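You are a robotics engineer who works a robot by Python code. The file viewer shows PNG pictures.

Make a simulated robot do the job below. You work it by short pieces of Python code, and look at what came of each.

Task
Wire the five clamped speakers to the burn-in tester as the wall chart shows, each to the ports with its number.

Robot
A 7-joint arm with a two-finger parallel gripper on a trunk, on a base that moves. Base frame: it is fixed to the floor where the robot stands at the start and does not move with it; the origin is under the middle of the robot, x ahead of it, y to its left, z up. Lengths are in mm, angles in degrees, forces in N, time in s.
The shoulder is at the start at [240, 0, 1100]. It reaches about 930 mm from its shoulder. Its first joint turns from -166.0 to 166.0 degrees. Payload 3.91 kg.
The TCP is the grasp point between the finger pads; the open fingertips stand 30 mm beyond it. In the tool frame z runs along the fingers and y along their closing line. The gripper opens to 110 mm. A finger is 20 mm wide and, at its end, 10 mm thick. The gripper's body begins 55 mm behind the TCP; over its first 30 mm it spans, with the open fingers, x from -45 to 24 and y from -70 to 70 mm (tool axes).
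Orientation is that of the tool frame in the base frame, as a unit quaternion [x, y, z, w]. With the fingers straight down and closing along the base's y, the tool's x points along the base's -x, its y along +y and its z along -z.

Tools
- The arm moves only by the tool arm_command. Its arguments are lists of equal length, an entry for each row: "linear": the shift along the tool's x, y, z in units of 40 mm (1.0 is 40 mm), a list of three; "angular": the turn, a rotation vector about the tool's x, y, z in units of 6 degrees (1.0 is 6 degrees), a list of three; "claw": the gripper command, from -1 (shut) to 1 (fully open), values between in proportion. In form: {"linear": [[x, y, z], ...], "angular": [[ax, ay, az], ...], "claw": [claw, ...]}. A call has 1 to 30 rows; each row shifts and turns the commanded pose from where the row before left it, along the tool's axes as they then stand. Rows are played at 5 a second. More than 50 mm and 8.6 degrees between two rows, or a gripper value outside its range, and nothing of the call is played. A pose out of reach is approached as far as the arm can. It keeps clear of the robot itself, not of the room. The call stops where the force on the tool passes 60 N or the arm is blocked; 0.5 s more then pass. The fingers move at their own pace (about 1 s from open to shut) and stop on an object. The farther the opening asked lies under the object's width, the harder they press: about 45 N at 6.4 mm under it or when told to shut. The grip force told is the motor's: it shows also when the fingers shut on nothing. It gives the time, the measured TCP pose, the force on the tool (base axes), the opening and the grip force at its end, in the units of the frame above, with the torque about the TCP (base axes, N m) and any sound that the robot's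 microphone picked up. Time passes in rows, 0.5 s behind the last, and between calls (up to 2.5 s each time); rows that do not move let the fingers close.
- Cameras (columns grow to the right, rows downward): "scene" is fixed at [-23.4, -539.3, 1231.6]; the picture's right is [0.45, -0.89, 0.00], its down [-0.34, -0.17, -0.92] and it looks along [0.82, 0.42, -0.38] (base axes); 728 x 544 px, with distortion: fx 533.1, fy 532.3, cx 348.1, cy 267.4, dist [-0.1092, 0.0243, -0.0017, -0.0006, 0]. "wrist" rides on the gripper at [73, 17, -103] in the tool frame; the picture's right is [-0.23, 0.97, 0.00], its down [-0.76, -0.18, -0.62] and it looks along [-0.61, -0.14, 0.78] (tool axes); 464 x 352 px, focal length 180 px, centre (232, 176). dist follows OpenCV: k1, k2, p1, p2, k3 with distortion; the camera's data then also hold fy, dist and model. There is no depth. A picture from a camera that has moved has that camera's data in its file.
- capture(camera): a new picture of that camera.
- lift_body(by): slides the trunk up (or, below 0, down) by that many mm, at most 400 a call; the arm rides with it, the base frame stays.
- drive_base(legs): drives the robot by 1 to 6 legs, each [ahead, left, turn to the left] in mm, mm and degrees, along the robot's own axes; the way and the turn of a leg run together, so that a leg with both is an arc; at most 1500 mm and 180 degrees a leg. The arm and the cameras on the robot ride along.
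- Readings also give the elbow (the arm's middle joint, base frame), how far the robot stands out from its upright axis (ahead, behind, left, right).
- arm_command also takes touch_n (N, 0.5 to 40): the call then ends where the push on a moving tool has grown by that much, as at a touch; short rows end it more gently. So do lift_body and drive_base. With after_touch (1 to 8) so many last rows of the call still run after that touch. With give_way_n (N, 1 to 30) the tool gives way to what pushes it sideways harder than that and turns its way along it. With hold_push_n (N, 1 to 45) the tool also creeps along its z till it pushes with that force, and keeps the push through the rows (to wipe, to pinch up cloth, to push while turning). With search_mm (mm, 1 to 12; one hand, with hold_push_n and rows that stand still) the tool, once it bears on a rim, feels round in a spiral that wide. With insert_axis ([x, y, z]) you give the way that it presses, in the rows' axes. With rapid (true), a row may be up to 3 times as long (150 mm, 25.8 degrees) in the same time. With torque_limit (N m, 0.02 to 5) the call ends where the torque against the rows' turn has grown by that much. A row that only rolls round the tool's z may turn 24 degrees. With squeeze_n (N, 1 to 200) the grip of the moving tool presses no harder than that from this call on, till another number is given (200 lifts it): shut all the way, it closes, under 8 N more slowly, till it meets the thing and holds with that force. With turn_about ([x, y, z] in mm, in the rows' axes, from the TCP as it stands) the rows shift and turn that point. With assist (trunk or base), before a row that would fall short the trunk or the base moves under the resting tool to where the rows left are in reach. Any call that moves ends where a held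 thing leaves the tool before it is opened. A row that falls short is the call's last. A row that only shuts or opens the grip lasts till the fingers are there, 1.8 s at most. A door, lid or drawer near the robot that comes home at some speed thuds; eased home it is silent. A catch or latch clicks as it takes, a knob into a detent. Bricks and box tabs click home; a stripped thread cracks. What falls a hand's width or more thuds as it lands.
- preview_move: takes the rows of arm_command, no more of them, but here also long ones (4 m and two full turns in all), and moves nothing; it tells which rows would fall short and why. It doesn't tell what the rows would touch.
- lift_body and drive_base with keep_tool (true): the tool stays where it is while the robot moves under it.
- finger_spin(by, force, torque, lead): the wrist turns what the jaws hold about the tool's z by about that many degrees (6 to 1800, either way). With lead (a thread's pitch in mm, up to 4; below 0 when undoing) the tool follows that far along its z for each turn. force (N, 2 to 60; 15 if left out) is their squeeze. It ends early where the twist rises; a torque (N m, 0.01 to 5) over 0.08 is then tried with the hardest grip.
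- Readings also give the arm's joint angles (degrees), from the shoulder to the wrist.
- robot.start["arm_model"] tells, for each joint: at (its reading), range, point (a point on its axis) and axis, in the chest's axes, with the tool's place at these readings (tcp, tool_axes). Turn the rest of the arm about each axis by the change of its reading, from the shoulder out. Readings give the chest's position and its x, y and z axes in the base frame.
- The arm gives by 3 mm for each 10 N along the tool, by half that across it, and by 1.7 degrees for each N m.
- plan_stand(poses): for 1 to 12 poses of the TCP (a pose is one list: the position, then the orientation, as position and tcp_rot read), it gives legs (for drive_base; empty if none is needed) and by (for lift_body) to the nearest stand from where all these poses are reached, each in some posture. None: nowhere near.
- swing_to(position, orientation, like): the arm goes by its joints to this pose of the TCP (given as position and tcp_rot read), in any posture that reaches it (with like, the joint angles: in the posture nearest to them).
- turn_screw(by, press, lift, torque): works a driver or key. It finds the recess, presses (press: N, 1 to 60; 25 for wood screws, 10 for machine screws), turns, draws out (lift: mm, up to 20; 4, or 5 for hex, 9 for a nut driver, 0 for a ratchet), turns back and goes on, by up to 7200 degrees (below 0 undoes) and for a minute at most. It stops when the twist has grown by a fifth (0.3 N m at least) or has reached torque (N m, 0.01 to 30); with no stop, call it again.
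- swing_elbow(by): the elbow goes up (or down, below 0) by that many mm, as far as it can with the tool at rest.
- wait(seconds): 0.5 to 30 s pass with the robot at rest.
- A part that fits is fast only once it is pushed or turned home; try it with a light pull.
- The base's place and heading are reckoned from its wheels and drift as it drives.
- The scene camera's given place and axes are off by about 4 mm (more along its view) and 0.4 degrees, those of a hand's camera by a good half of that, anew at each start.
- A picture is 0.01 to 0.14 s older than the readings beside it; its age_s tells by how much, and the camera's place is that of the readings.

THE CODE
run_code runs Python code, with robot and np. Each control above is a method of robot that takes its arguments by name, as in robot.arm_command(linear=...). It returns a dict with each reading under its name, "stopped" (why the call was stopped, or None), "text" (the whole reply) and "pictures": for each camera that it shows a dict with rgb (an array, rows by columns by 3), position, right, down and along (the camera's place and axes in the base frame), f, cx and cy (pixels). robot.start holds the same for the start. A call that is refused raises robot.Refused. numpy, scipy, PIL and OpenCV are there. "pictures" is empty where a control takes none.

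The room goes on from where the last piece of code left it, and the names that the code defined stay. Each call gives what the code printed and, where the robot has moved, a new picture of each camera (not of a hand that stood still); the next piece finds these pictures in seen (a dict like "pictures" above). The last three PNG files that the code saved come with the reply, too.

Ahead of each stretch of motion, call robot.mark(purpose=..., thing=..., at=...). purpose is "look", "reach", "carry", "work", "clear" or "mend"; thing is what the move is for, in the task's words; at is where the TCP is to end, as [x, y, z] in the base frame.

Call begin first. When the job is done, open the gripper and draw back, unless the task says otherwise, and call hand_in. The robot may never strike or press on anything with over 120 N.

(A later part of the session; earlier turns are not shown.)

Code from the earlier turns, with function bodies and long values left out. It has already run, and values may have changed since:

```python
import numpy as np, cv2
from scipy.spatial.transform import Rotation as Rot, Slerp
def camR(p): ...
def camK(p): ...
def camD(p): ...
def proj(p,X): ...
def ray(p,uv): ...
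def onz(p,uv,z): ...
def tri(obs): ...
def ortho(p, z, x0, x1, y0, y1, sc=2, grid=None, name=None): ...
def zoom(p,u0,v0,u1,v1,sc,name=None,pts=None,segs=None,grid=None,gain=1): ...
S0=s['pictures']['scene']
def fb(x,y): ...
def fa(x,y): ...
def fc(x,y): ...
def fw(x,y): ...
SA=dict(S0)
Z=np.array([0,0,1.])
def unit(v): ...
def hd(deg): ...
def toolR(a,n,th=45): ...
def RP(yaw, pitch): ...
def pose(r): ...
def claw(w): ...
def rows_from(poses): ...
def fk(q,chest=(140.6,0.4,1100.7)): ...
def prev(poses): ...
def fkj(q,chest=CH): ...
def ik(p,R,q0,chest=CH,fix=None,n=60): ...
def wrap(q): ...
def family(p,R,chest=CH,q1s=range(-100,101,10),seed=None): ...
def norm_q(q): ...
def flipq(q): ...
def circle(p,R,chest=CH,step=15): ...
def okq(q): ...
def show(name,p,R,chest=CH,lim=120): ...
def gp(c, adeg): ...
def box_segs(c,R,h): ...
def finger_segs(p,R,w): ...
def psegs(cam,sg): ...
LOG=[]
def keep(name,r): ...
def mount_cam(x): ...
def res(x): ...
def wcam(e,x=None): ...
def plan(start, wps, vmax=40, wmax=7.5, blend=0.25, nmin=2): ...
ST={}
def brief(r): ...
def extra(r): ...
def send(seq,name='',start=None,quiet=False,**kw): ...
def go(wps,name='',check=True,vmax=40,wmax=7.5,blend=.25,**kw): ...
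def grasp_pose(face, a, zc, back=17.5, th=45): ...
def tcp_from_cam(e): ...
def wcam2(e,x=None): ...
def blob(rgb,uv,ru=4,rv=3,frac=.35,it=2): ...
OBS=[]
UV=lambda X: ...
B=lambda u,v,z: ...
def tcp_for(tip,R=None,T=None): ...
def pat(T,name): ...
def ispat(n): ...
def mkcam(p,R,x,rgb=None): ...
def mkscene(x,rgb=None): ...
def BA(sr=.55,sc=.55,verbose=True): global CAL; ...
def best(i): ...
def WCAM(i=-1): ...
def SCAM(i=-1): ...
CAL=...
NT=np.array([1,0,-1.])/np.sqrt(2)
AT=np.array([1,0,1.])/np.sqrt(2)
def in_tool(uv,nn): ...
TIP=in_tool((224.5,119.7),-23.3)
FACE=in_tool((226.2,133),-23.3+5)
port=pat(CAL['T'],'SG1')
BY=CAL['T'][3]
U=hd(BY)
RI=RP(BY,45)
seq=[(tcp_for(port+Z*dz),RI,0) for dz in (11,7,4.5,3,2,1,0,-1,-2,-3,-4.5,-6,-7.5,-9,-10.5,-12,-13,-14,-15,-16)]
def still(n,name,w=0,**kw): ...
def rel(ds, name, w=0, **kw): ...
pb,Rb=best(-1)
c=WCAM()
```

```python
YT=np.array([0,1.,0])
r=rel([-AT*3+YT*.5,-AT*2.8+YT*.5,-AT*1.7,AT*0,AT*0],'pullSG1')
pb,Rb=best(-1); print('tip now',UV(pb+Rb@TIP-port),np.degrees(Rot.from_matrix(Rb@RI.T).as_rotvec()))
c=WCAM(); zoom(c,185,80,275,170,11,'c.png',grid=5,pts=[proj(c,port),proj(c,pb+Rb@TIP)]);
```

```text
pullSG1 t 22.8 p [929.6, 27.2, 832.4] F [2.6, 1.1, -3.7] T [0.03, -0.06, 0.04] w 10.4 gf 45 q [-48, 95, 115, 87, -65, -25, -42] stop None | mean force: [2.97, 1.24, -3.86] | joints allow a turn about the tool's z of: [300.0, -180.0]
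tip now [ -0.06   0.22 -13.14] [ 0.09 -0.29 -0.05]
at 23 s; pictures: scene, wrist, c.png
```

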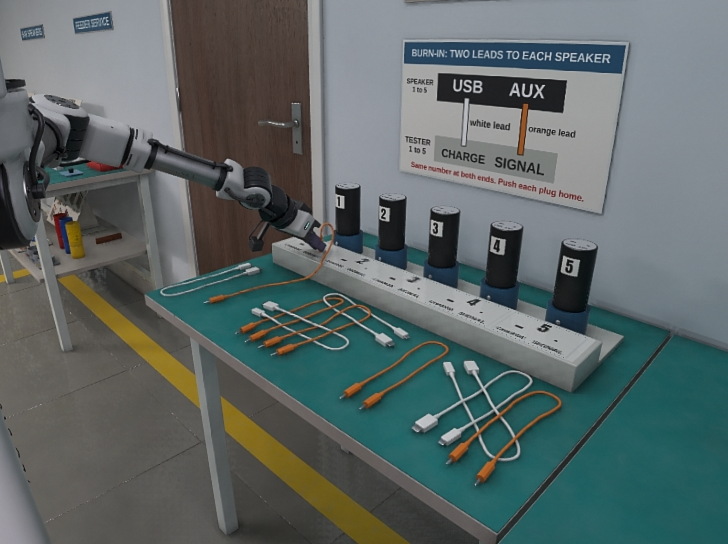

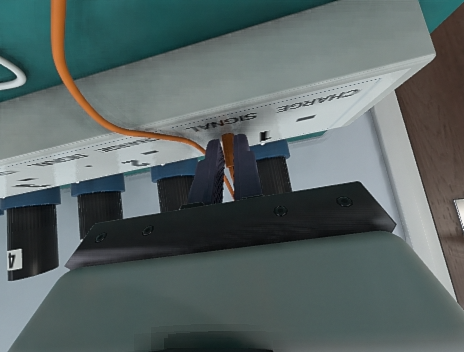

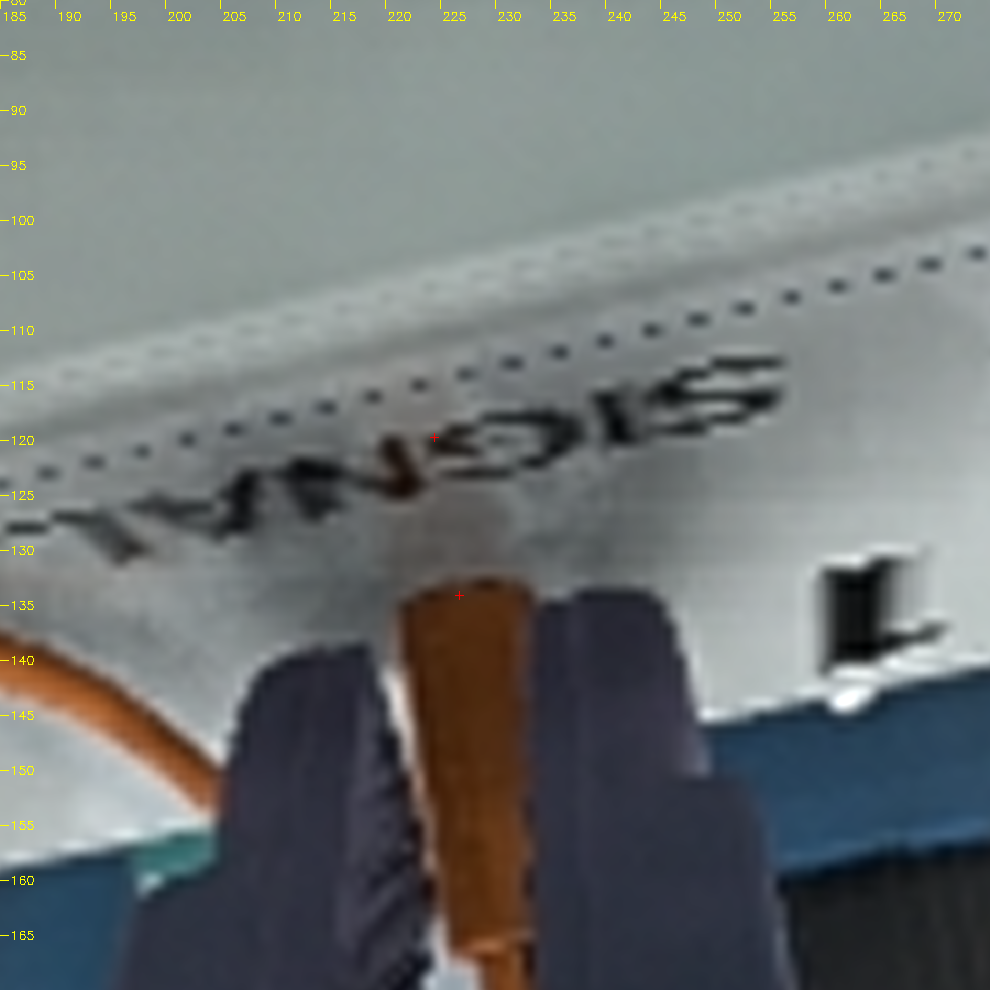

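```python
sc_=SCAM(); ZT=750.7
ortho(sc_,ZT+5.5,640,780,60,200,sc=6,grid=10,name='a.png')
zoom(sc_,195,285,245,315,24,'b.png',grid=5);
```

```text
at 23 s; pictures: a.png, b.png
```

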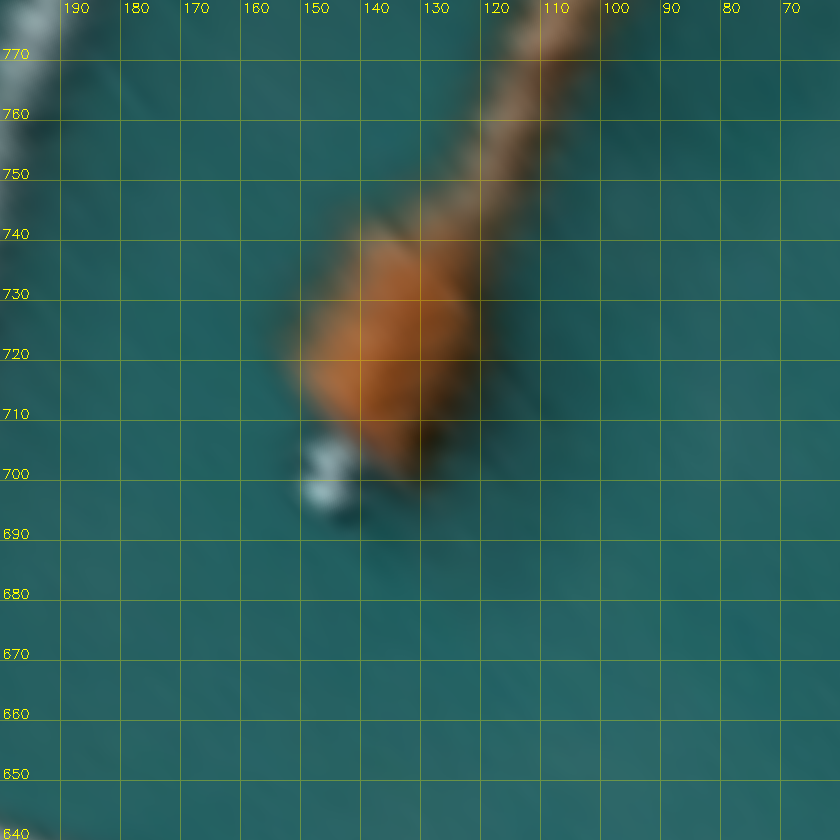

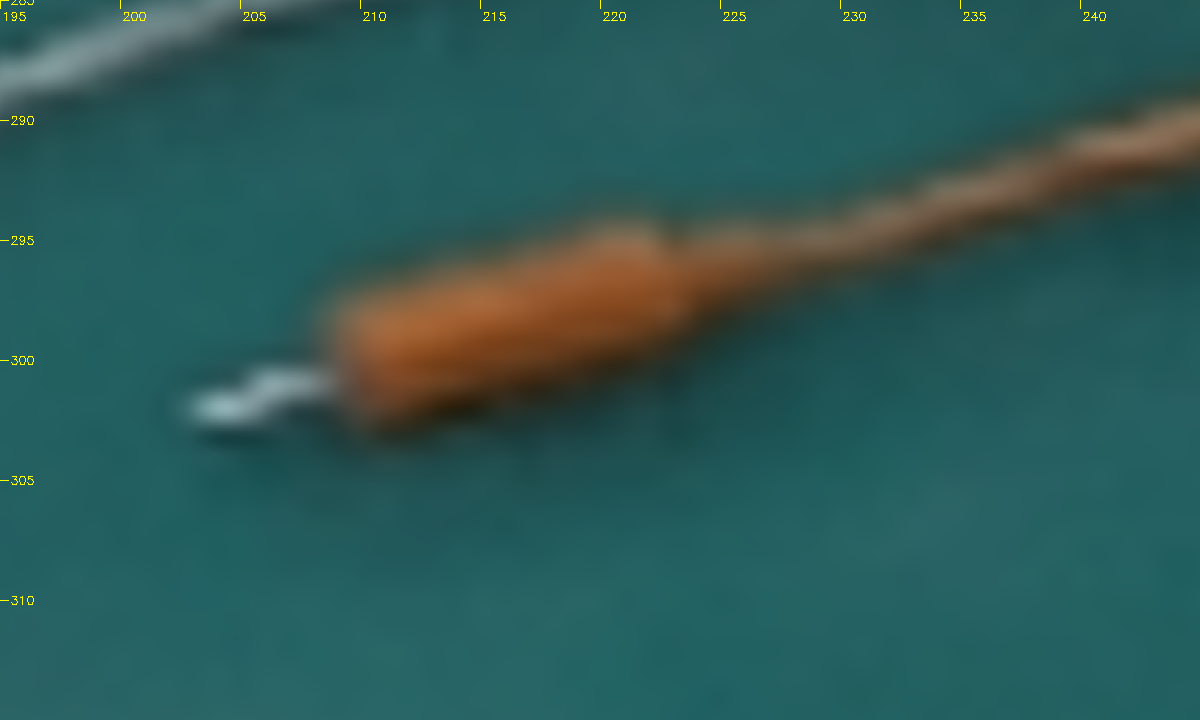

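```python
lib6=r'''
ZTL=np.array([0,0,1.]); YT=np.array([0,1.,0])
def release(name,wopen,relax,back=(8,16,16)):
    p,R=best(-1)
    robot.mark(purpose='clear',thing=name,at=(p-R[:,2]*sum(back)).round(1).tolist())
    ds=[AT*relax,AT*0]+[-ZTL*b for b in back]; ws=[0,wopen]+[wopen]*len(back)
    r=rel(ds,'release',ws); ST['cur']=(*best(-1),wopen); return r
def sync(): ST['cur']=(*best(-1),ST['cur'][2])
def hdg(a): return np.degrees(np.arctan2(a[1],a[0]))
def views(i=-1,box=(150,130,450,380),sc=4.5):
    zoom(LOG[i]['w'],0,0,464,260,3,'a.png',grid=20); zoom(LOG[i]['s'],*box,sc,'b.png',grid=20)
'''
open('lib6.py','w').write(lib6); exec(lib6)
t_,f_,b_=[onz(sc_,uv,ZT+5.5) for uv in((203,302.2),(209.8,300.3),(222.7,296.6))]; a=unit(t_-b_); print(t_,f_,b_,hdg(a))
r=release('orange plug in SIGNAL 1',20,2.0)
pg,Rg=grasp_pose(f_,a,ZT+.8,back=18.5)
robot.mark(purpose='reach',thing='orange lead for speaker 1, second plug',at=pg.round(1).tolist())
r=go([(np.array([800,85,865.]),RP(-22,0),26),(pg+Z*25,Rg,26)],'nearO1a')
views(); c=WCAM(); pb,Rb=best(-1); zoom(c,195,100,295,200,10,'c.png',grid=5);
```

```text
[696.06 148.2  756.2 ] [709.05 141.51 756.2 ] [734.51 128.87 756.2 ] 153.31860246928582
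release t 24.6 p [900.5, 37.5, 860.4] F [-0.1, 0.4, 0.1] T [0.0, 0.0, 0.0] w 20.2 gf 0 q [-53, 99, 113, 95, -64, -27, -45] stop None | joints allow a turn about the tool's z of: [320.0, -180.0]
nearO1a 14 rows t 28.0 p [740.8, 126.7, 804.5] F [-0.3, -0.7, 0.9] T [-0.03, -0.02, -0.02] w 25.7 gf 0 q [-30, 96, 130, 63, -114, -104, 4] stop None | joints allow a turn about the tool's z of: [170.0, -180.0]
    err [ 2.58 -0.15 -0.28] [-0.19  0.05 -0.41]
at 28 s; pictures: scene, wrist, a.png, b.png, c.png
```

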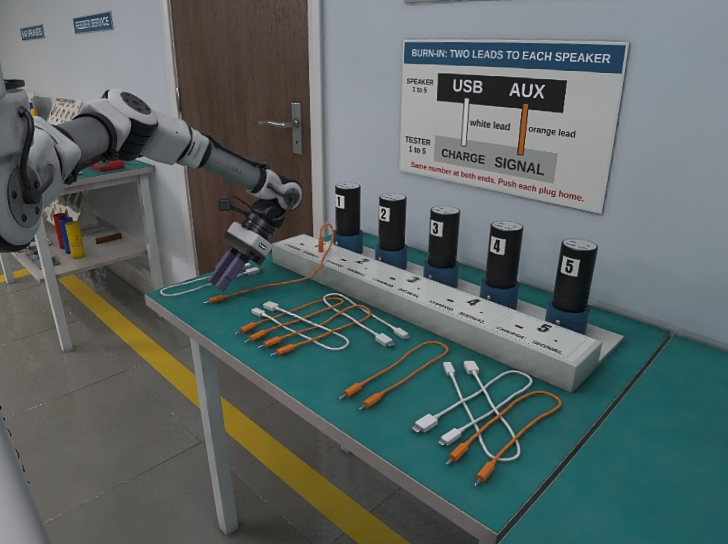

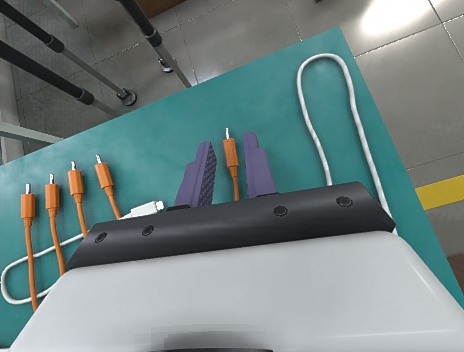

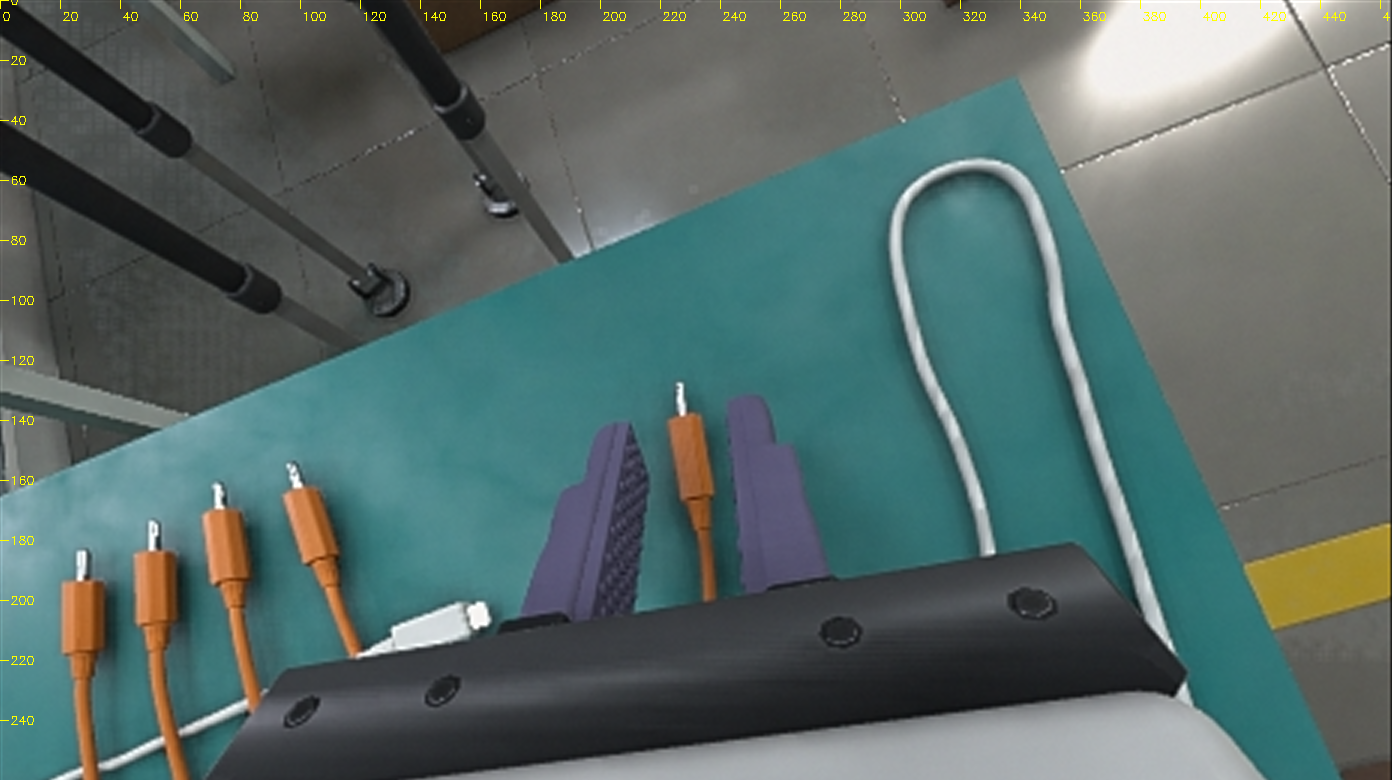

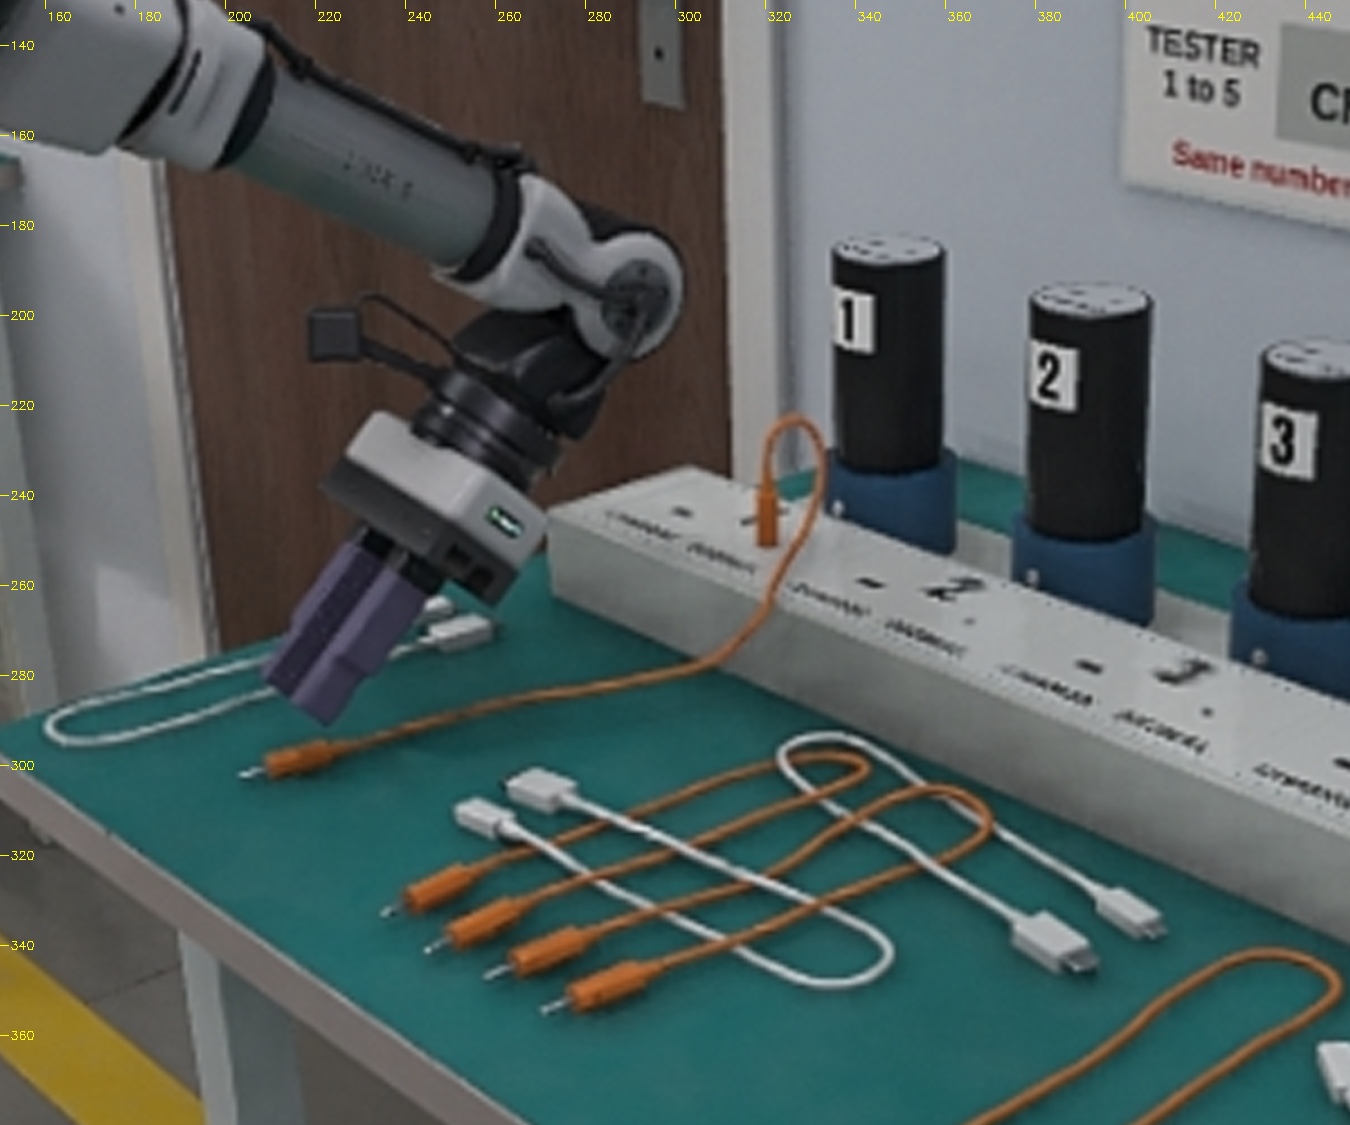

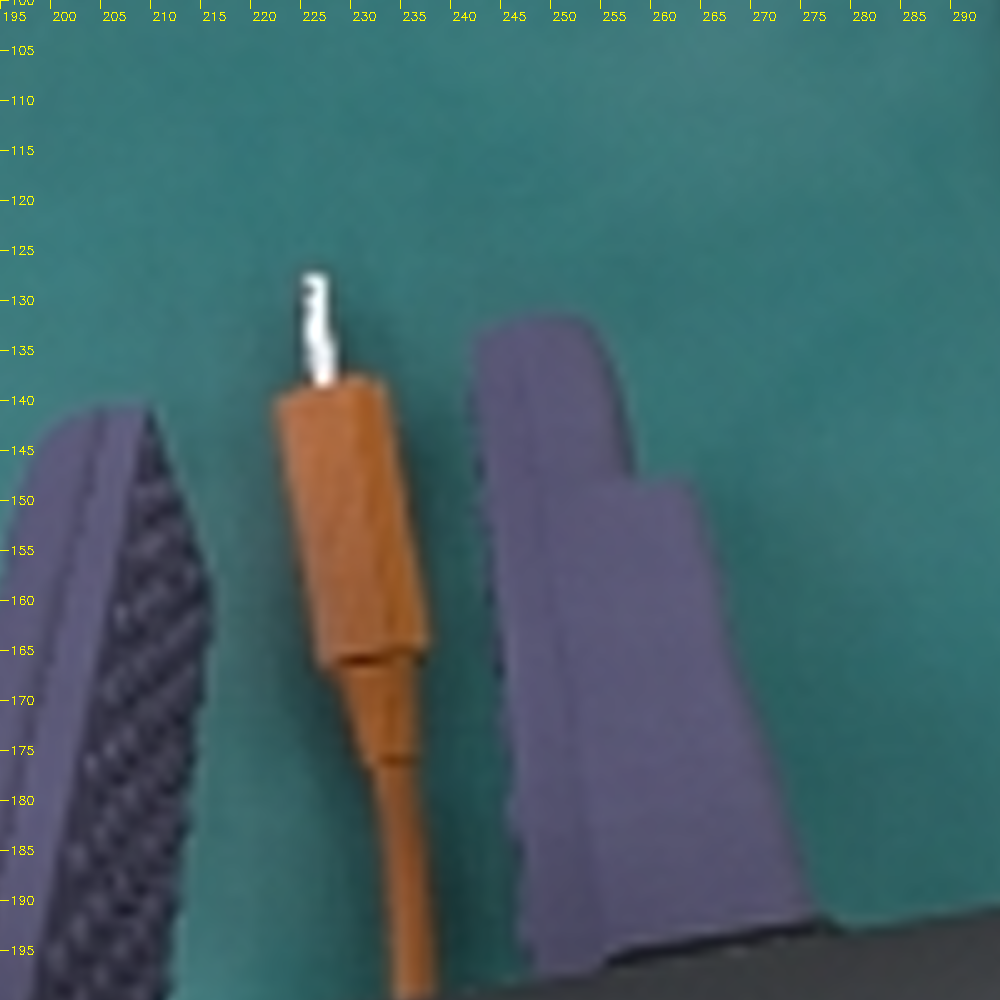

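```python
cc=robot.capture(camera='wrist')['pictures']['wrist']; print(cc['position'],LOG[-1]['w']['position'], pb-ST['aim'][0])
t_=onz(c,(226.4,127.2),ZT+5.5); f_=onz(c,(227.8,138.8),ZT+9); b_=onz(c,(232.1,165.8),ZT+9); a=unit((t_-b_)*[1,1,0]); print(t_,f_,b_,hdg(a),hdg(f_-b_))
def descend_grip(pg,Rg,name,wopen,start=None):
    st=start or (*best(-1),wopen)
    h=st[0][2]-pg[2]
    seq=[(pg+Z*h*k+(st[0]-pg-Z*h)*m,Rg,wopen) for k,m in((.7,.4),(.36,0),(.12,0),(0,0))]+[(pg,Rg,0),(pg,Rg,0)]
    r=send(seq,name,start=st); pb,Rb=best(-1); print('corner z',(pb+Rb@np.array([-10,0,30]))[2]-ZT); return r
pg,Rg=grasp_pose(f_,a,ZT+.7,back=18.5)
r=descend_grip(pg,Rg,'gripO1a',26)
c=WCAM(); zoom(c,195,100,295,200,10,'c.png',grid=5);
```

```text
[768.4 133.9 928.6] [768.4 133.9 928.6] [2.48 0.29 0.28]
[695.29 147.51 756.2 ] [707.21 141.34 759.7 ] [731.52 128.71 759.7 ] 152.57633156419777 152.5498578581945
gripO1a 6 rows t 30.0 p [737.2, 125.6, 779.1] F [-0.1, -0.1, 0.2] T [-0.02, 0.0, -0.01] w 10.5 gf 46 q [-29, 94, 132, 62, -114, -102, 3] stop None | mean force: [0.1, -0.4, 0.05] | joints allow a turn about the tool's z of: [170.0, -180.0]
    err [ 1.01 -0.7  -0.58] [0.25 0.16 0.43]
corner z 0.6234323027132405
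at 30 s; pictures: scene, wrist, c.png
```

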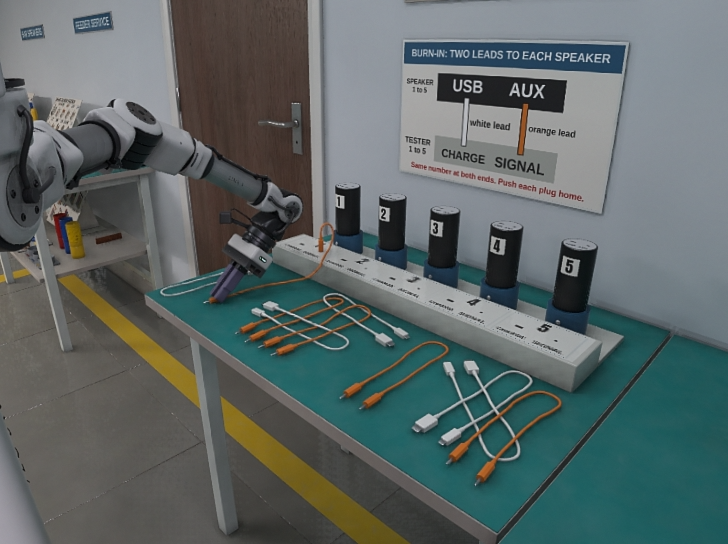

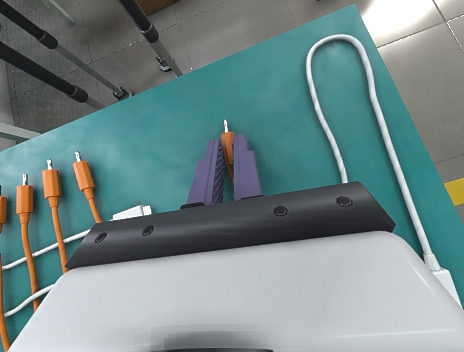

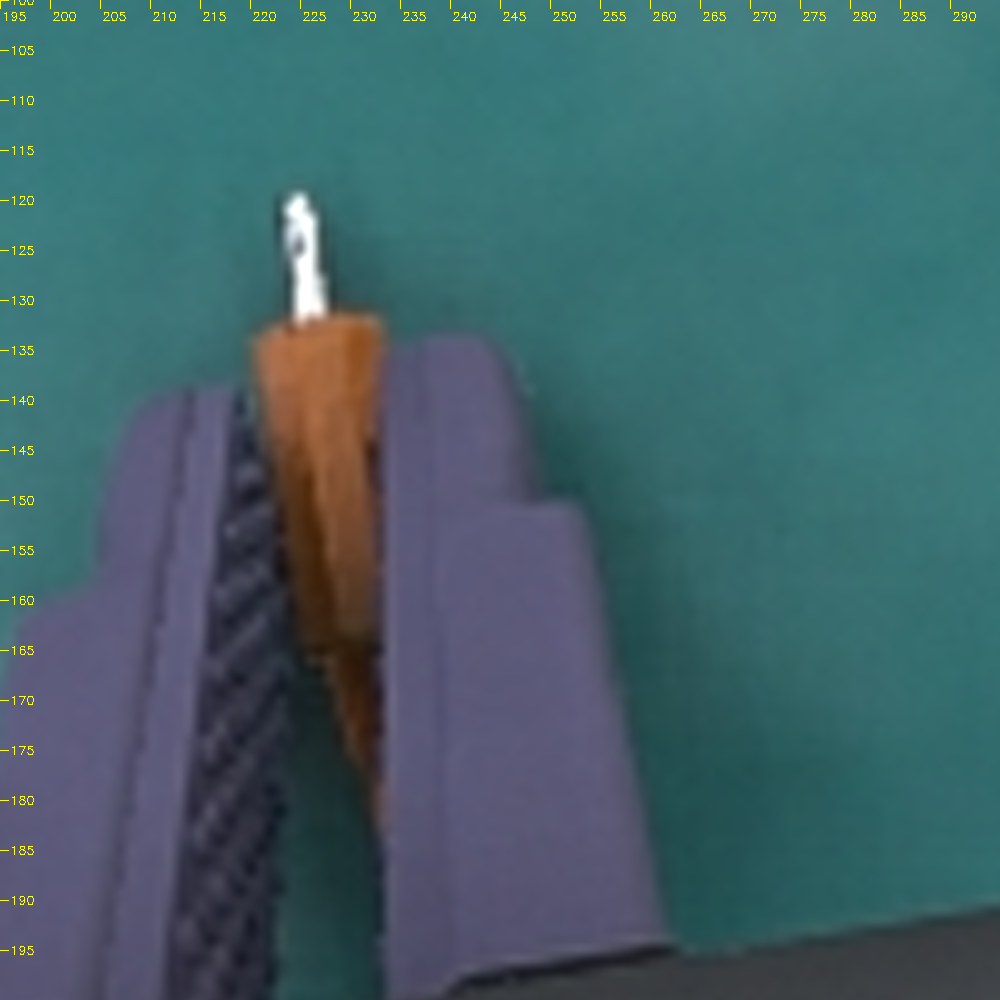

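```python
TIP=in_tool((224.6,119.0),-23.3); print(TIP)
for n_,uv in [('UC5',(572.9,241.6)),('AX5',(588,245.7))]: print(n_,UV(onz(mkscene(CAL['sx']),uv,922)))
for xy in [(1103,42),(1092,15),(1054,-95),(1050,-120),(916,-501),(905,-526)]:
    uv=proj(S0,[xy[0],xy[1],927]); print(uv,UV(onz(mkscene(CAL['sx']),uv,922)))
print(UV(pat(CAL['T'],'CH1')),UV(pat(CAL['T'],'CH5')))
robot.mark(purpose='carry',thing='orange lead plug to speaker 1 AUX',at=tcp_for(B(1013,342,922-14)).round(1).tolist())
sync(); p,R,w=ST['cur']; Rv=RP(BY,24)
r=go([(p+Z*60+U*15,RP(-26,-36),0),(B(830,312,960),RP(BY,0),0),(tcp_for(B(960,298,965),Rv),Rv,0)],'carryO1a')
views(box=(200,90,500,340))
```

```text
[16.72  0.5  49.67]
UC5 [1022.69 -187.23  922.  ]
AX5 [1021.81 -214.65  922.  ]
[344.21 183.95] [1022.61  377.33  922.  ]
[352.17 186.13] [1021.11  349.01  922.  ]
[388.61 195.11] [1021.26  235.32  922.  ]
[398.34 196.85] [1025.53  210.79  922.  ]
[573.   241.39] [1023.86 -186.89  922.  ]
[587.51 245.59] [1021.72 -213.83  922.  ]
[895.36 390.67 799.35] [ 895.36 -168.81  799.35]
carryO1a 12 rows t 33.0 p [998.8, -26.7, 1022.3] F [-0.3, 0.5, -0.3] T [0.01, 0.01, 0.0] w 10.5 gf 45 q [-23, 107, 108, 48, -114, -65, -3] stop None | joints allow a turn about the tool's z of: [170.0, -180.0]
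    err [-1.23 -2.02  5.13] [-0.1  -0.22 -0.37]
at 33 s; pictures: scene, wrist, a.png, b.png
```

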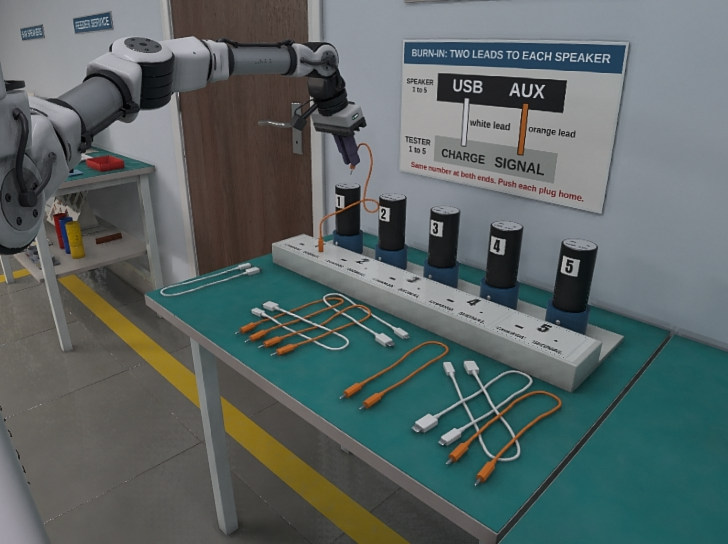

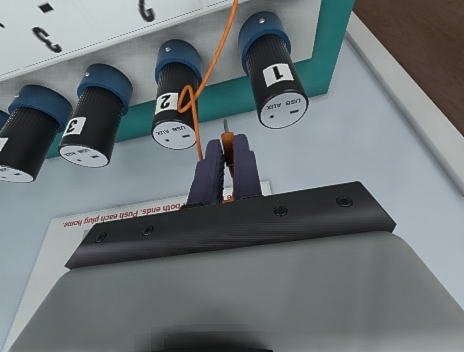

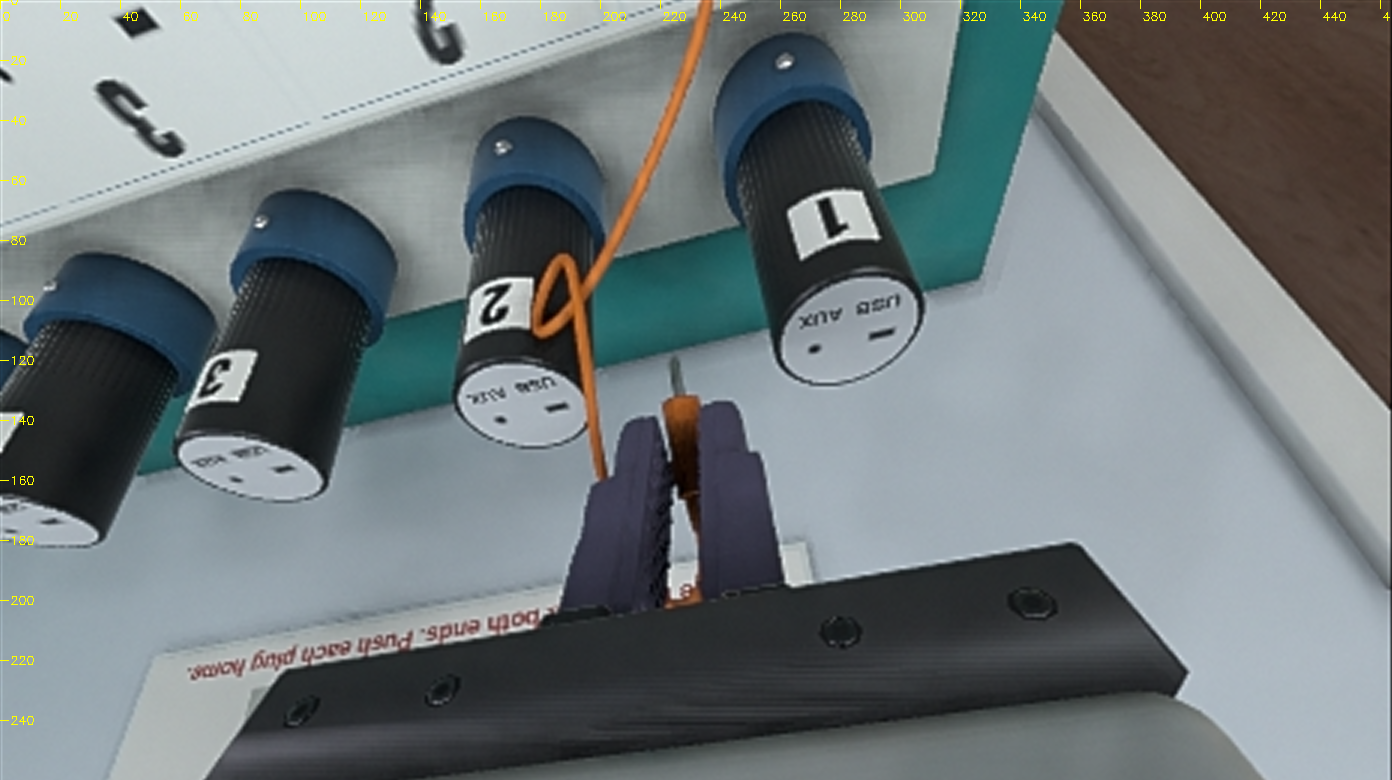

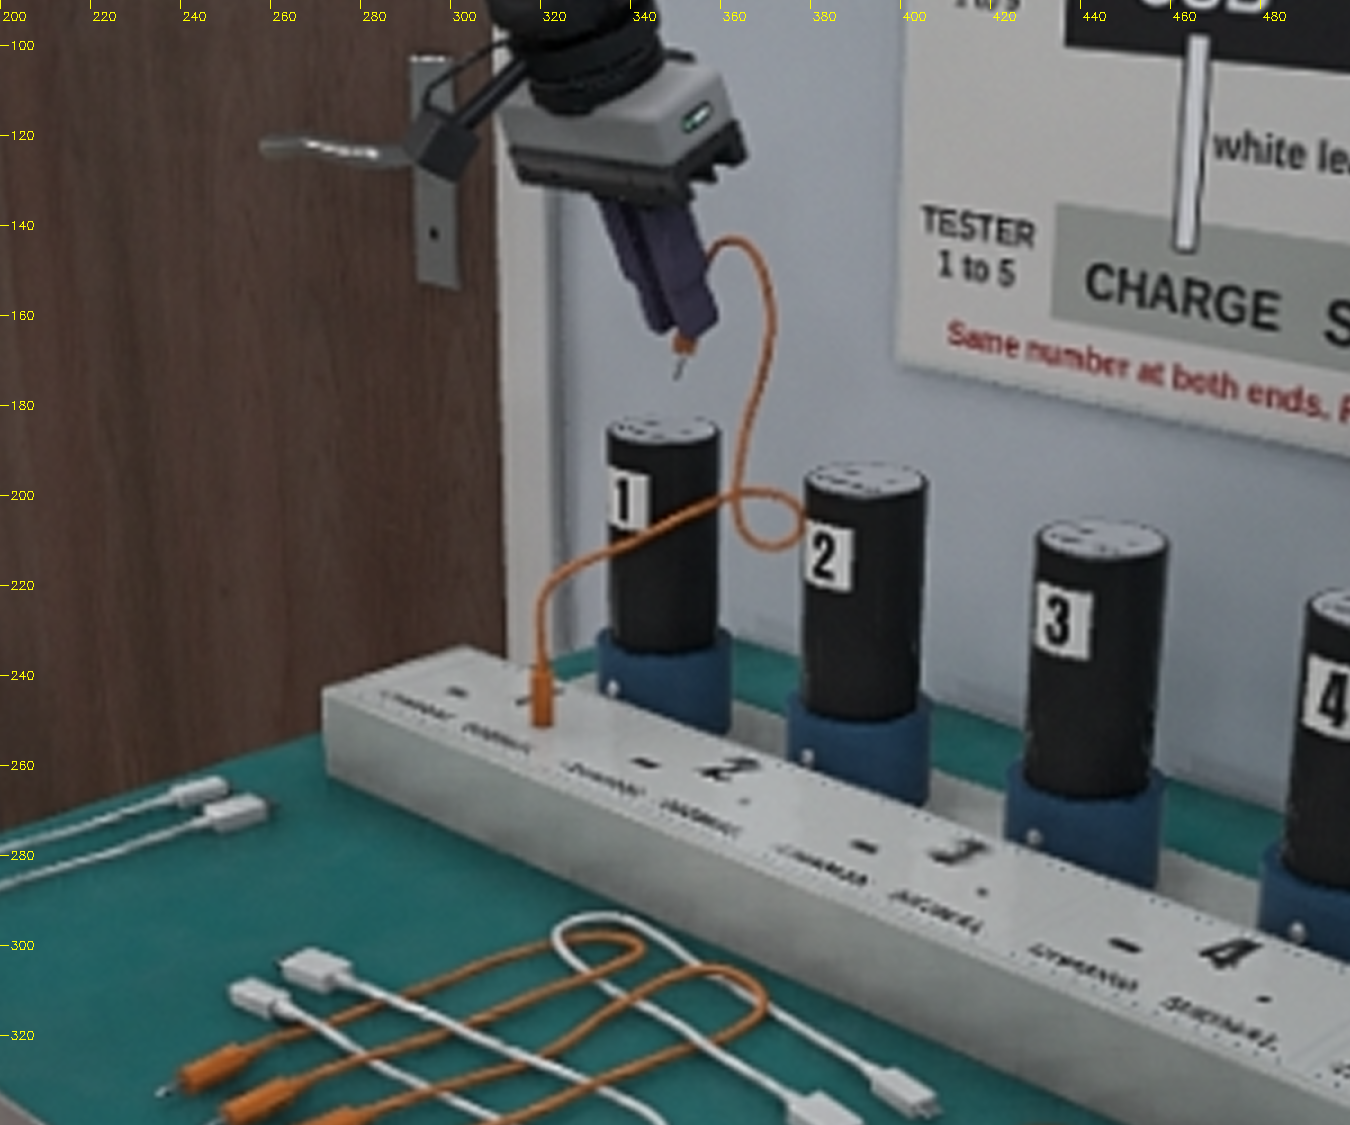

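```python
i=len(LOG)-1; print(LOG[-1]['r']['chest position'],LOG[-2]['r']['chest position'])
cc=robot.capture(camera='wrist')['pictures']['wrist']; print(cc['position'],LOG[-1]['w']['position'],blob(cc['rgb'],(271,116.2),4,4),blob(LOG[-1]['w']['rgb'],(271,116.2),4,4))
def addobs(i,L):
    i=i%len(LOG)
    for n_,uv,ru,rv in L: OBS.append((i,'w',n_,blob(LOG[i]['w']['rgb'],uv,ru,rv)))
addobs(i,[('UC1',(293.7,111.3),7,4),('AX1',(271,116.2),4,4),('UC2',(185.5,135.8),6,3),('AX2',(166.8,139.8),4,3),('UC3',(94.5,156.3),6,3),('AX3',(78.5,159.8),4,3),('UC4',(18,173.8),5,2)])
for n_,uv in [('UC5',(573,241.4)),('AX5',(587.5,245.6)),('UC4',proj(S0,[961,-364,927])),('UC3',proj(S0,[1008,-232,927]))]:
    b=blob(SA['rgb'],uv,3,1,it=1); print(n_,uv,b); OBS.append((0,'s',n_,b))
CAL['T'][6]=127; o=BA()
print([ (n_,UV(pat(CAL['T'],n_))) for n_ in('UC1','AX1')])
c=WCAM(); zoom(c,150,85,315,155,9,'a.png',grid=10,pts=[proj(c,pat(CAL['T'],n_)) for n_ in('UC1','AX1','UC2','AX2')]);
```

```text
[140.3, -1.0, 1101.9] [140.4, -0.0, 1105.2]
[ 902.7   24.8 1085.7] [ 902.7   24.8 1085.7] [271.32 116.27] [271.31 116.26]
UC5 (573, 241.4) [572.88 241.34]
AX5 (587.5, 245.6) [587.87 245.48]
UC4 [500.25 223.15] [500.53 223.04]
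UC3 [441.18 208.01] [441.24 207.98]
6 CH1(0.2,0.0) SG2(-0.0,0.1) CH3(0.2,0.0) SG3(0.3,0.3) CH4(0.1,0.1) SG4(-0.4,-0.2)
s CH1(0.1,0.1) SG1(-0.0,-0.0) CH2(-0.0,0.1) SG2(0.0,0.1) CH3(0.1,0.1) SG3(0.0,-0.0) CH4(0.1,0.1) SG4(0.0,-0.0) CH5(-0.1,0.0) SG5(-0.1,-0.1) o1a(-0.6,-0.1) o1b(-0.3,-0.2) o2a(0.5,-0.2) o2b(0.1,0.0) o3a(0.1,-0.0) o3b(-0.1,-0.1) o4a(-0.2,0.2) UC5(-0.2,0.0) AX5(0.1,-0.2) UC4(0.8,0.0) UC3(-0.5,-0.3)
7 CH1(0.1,-0.0) SG1(0.0,-0.1) CH2(-0.5,0.1) SG2(0.2,0.0) CH3(-0.0,0.0)
15 UC1(0.1,-0.1) AX1(-0.2,-0.0) UC2(-0.1,0.0) AX2(-0.3,0.2) UC3(-0.1,0.1) AX3(0.8,-1.3) UC4(-0.1,0.2)
cost 47.1 mx [ 0.31  2.68 -0.56 -0.15  0.08 -0.09 -0.22 -0.22 -0.07] sx [-0.96  1.35  1.67 -0.45  0.28  0.21] 
T [973.84  82.75 799.31 -18.75 140.02  66.02 121.62 125.39  33.76  27.28] sd [0.77 0.47 0.59 0.11 0.29 0.23 0.6  0.46 0.47 0.38] 
off [ 1.32  0.38 -1.33 -0.01 -0.08  0.04] mx sd [0.45 0.4  0.54 0.15 0.1  0.08]
[('UC1', array([1017.41,  370.66,  924.7 ])), ('AX1', array([1017.39,  343.39,  924.7 ]))]
at 33 s; pictures: a.png
```

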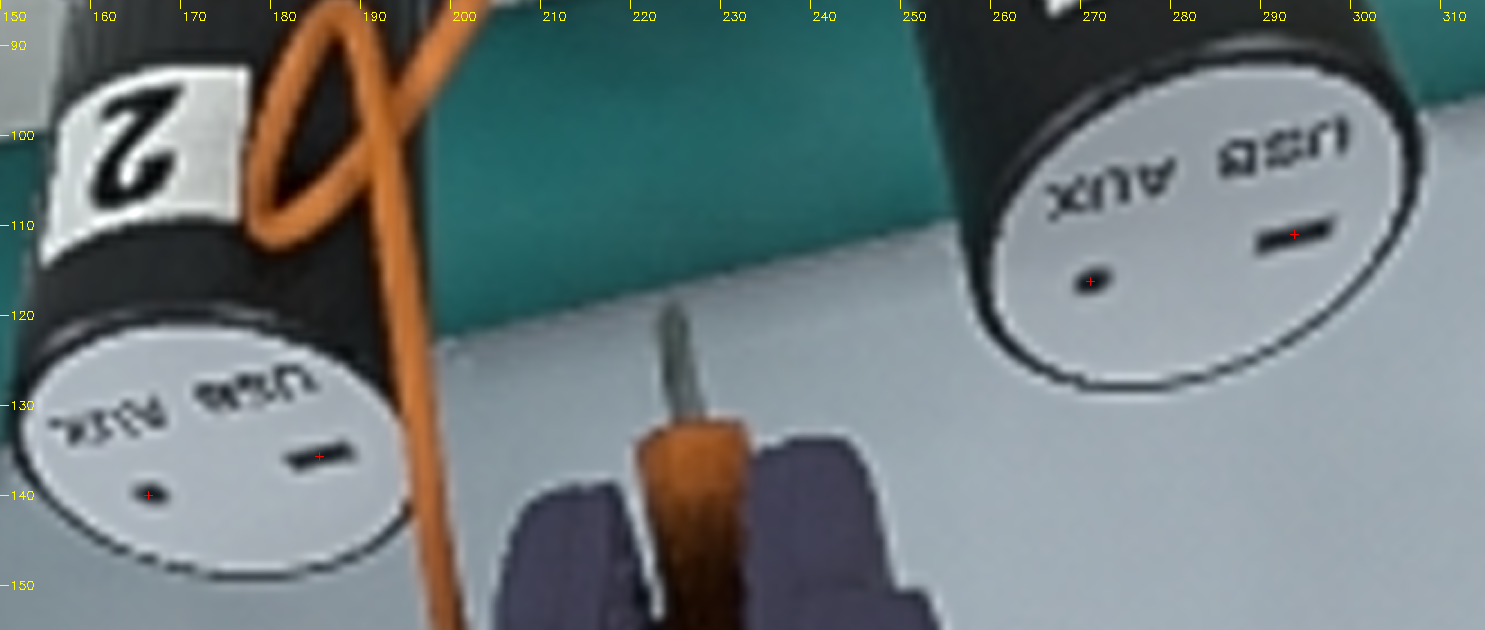

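```python
OBS=[o for o in OBS if not(o[2]=='AX3' and o[0]==15)]
port=pat(CAL['T'],'AX1'); BY=CAL['T'][3]; U=hd(BY); V=hd(BY+90); RI=RP(BY,45)
sync()
r=go([(tcp_for(port+Z*22-V*25-U*8,RP(BY,41)),RP(BY,41),0),(tcp_for(port+Z*11),RI,0)],'aboveAX1',vmax=25)
c=WCAM(); pb,Rb=best(-1); print('tip now',UV(pb+Rb@TIP-port))
views(box=(200,90,500,340)); zoom(c,185,80,275,170,11,'c.png',grid=5,pts=[proj(c,port),proj(c,pat(CAL['T'],'UC1')),proj(c,pb+Rb@TIP)]);
```

```text
aboveAX1 5 rows t 34.4 p [1050.6, 9.1, 979.3] F [1.1, 0.6, 0.0] T [-0.04, 0.03, 0.03] w 10.5 gf 45 q [-30, 100, 107, 53, -107, -38, -3] stop None | joints allow a turn about the tool's z of: [170.0, -190.0]
    err [-0.96  3.3  -3.34] [0.17 0.31 0.11]
tip now [-2.19  2.17  7.15]
at 34 s; pictures: scene, wrist, a.png, b.png, c.png
```

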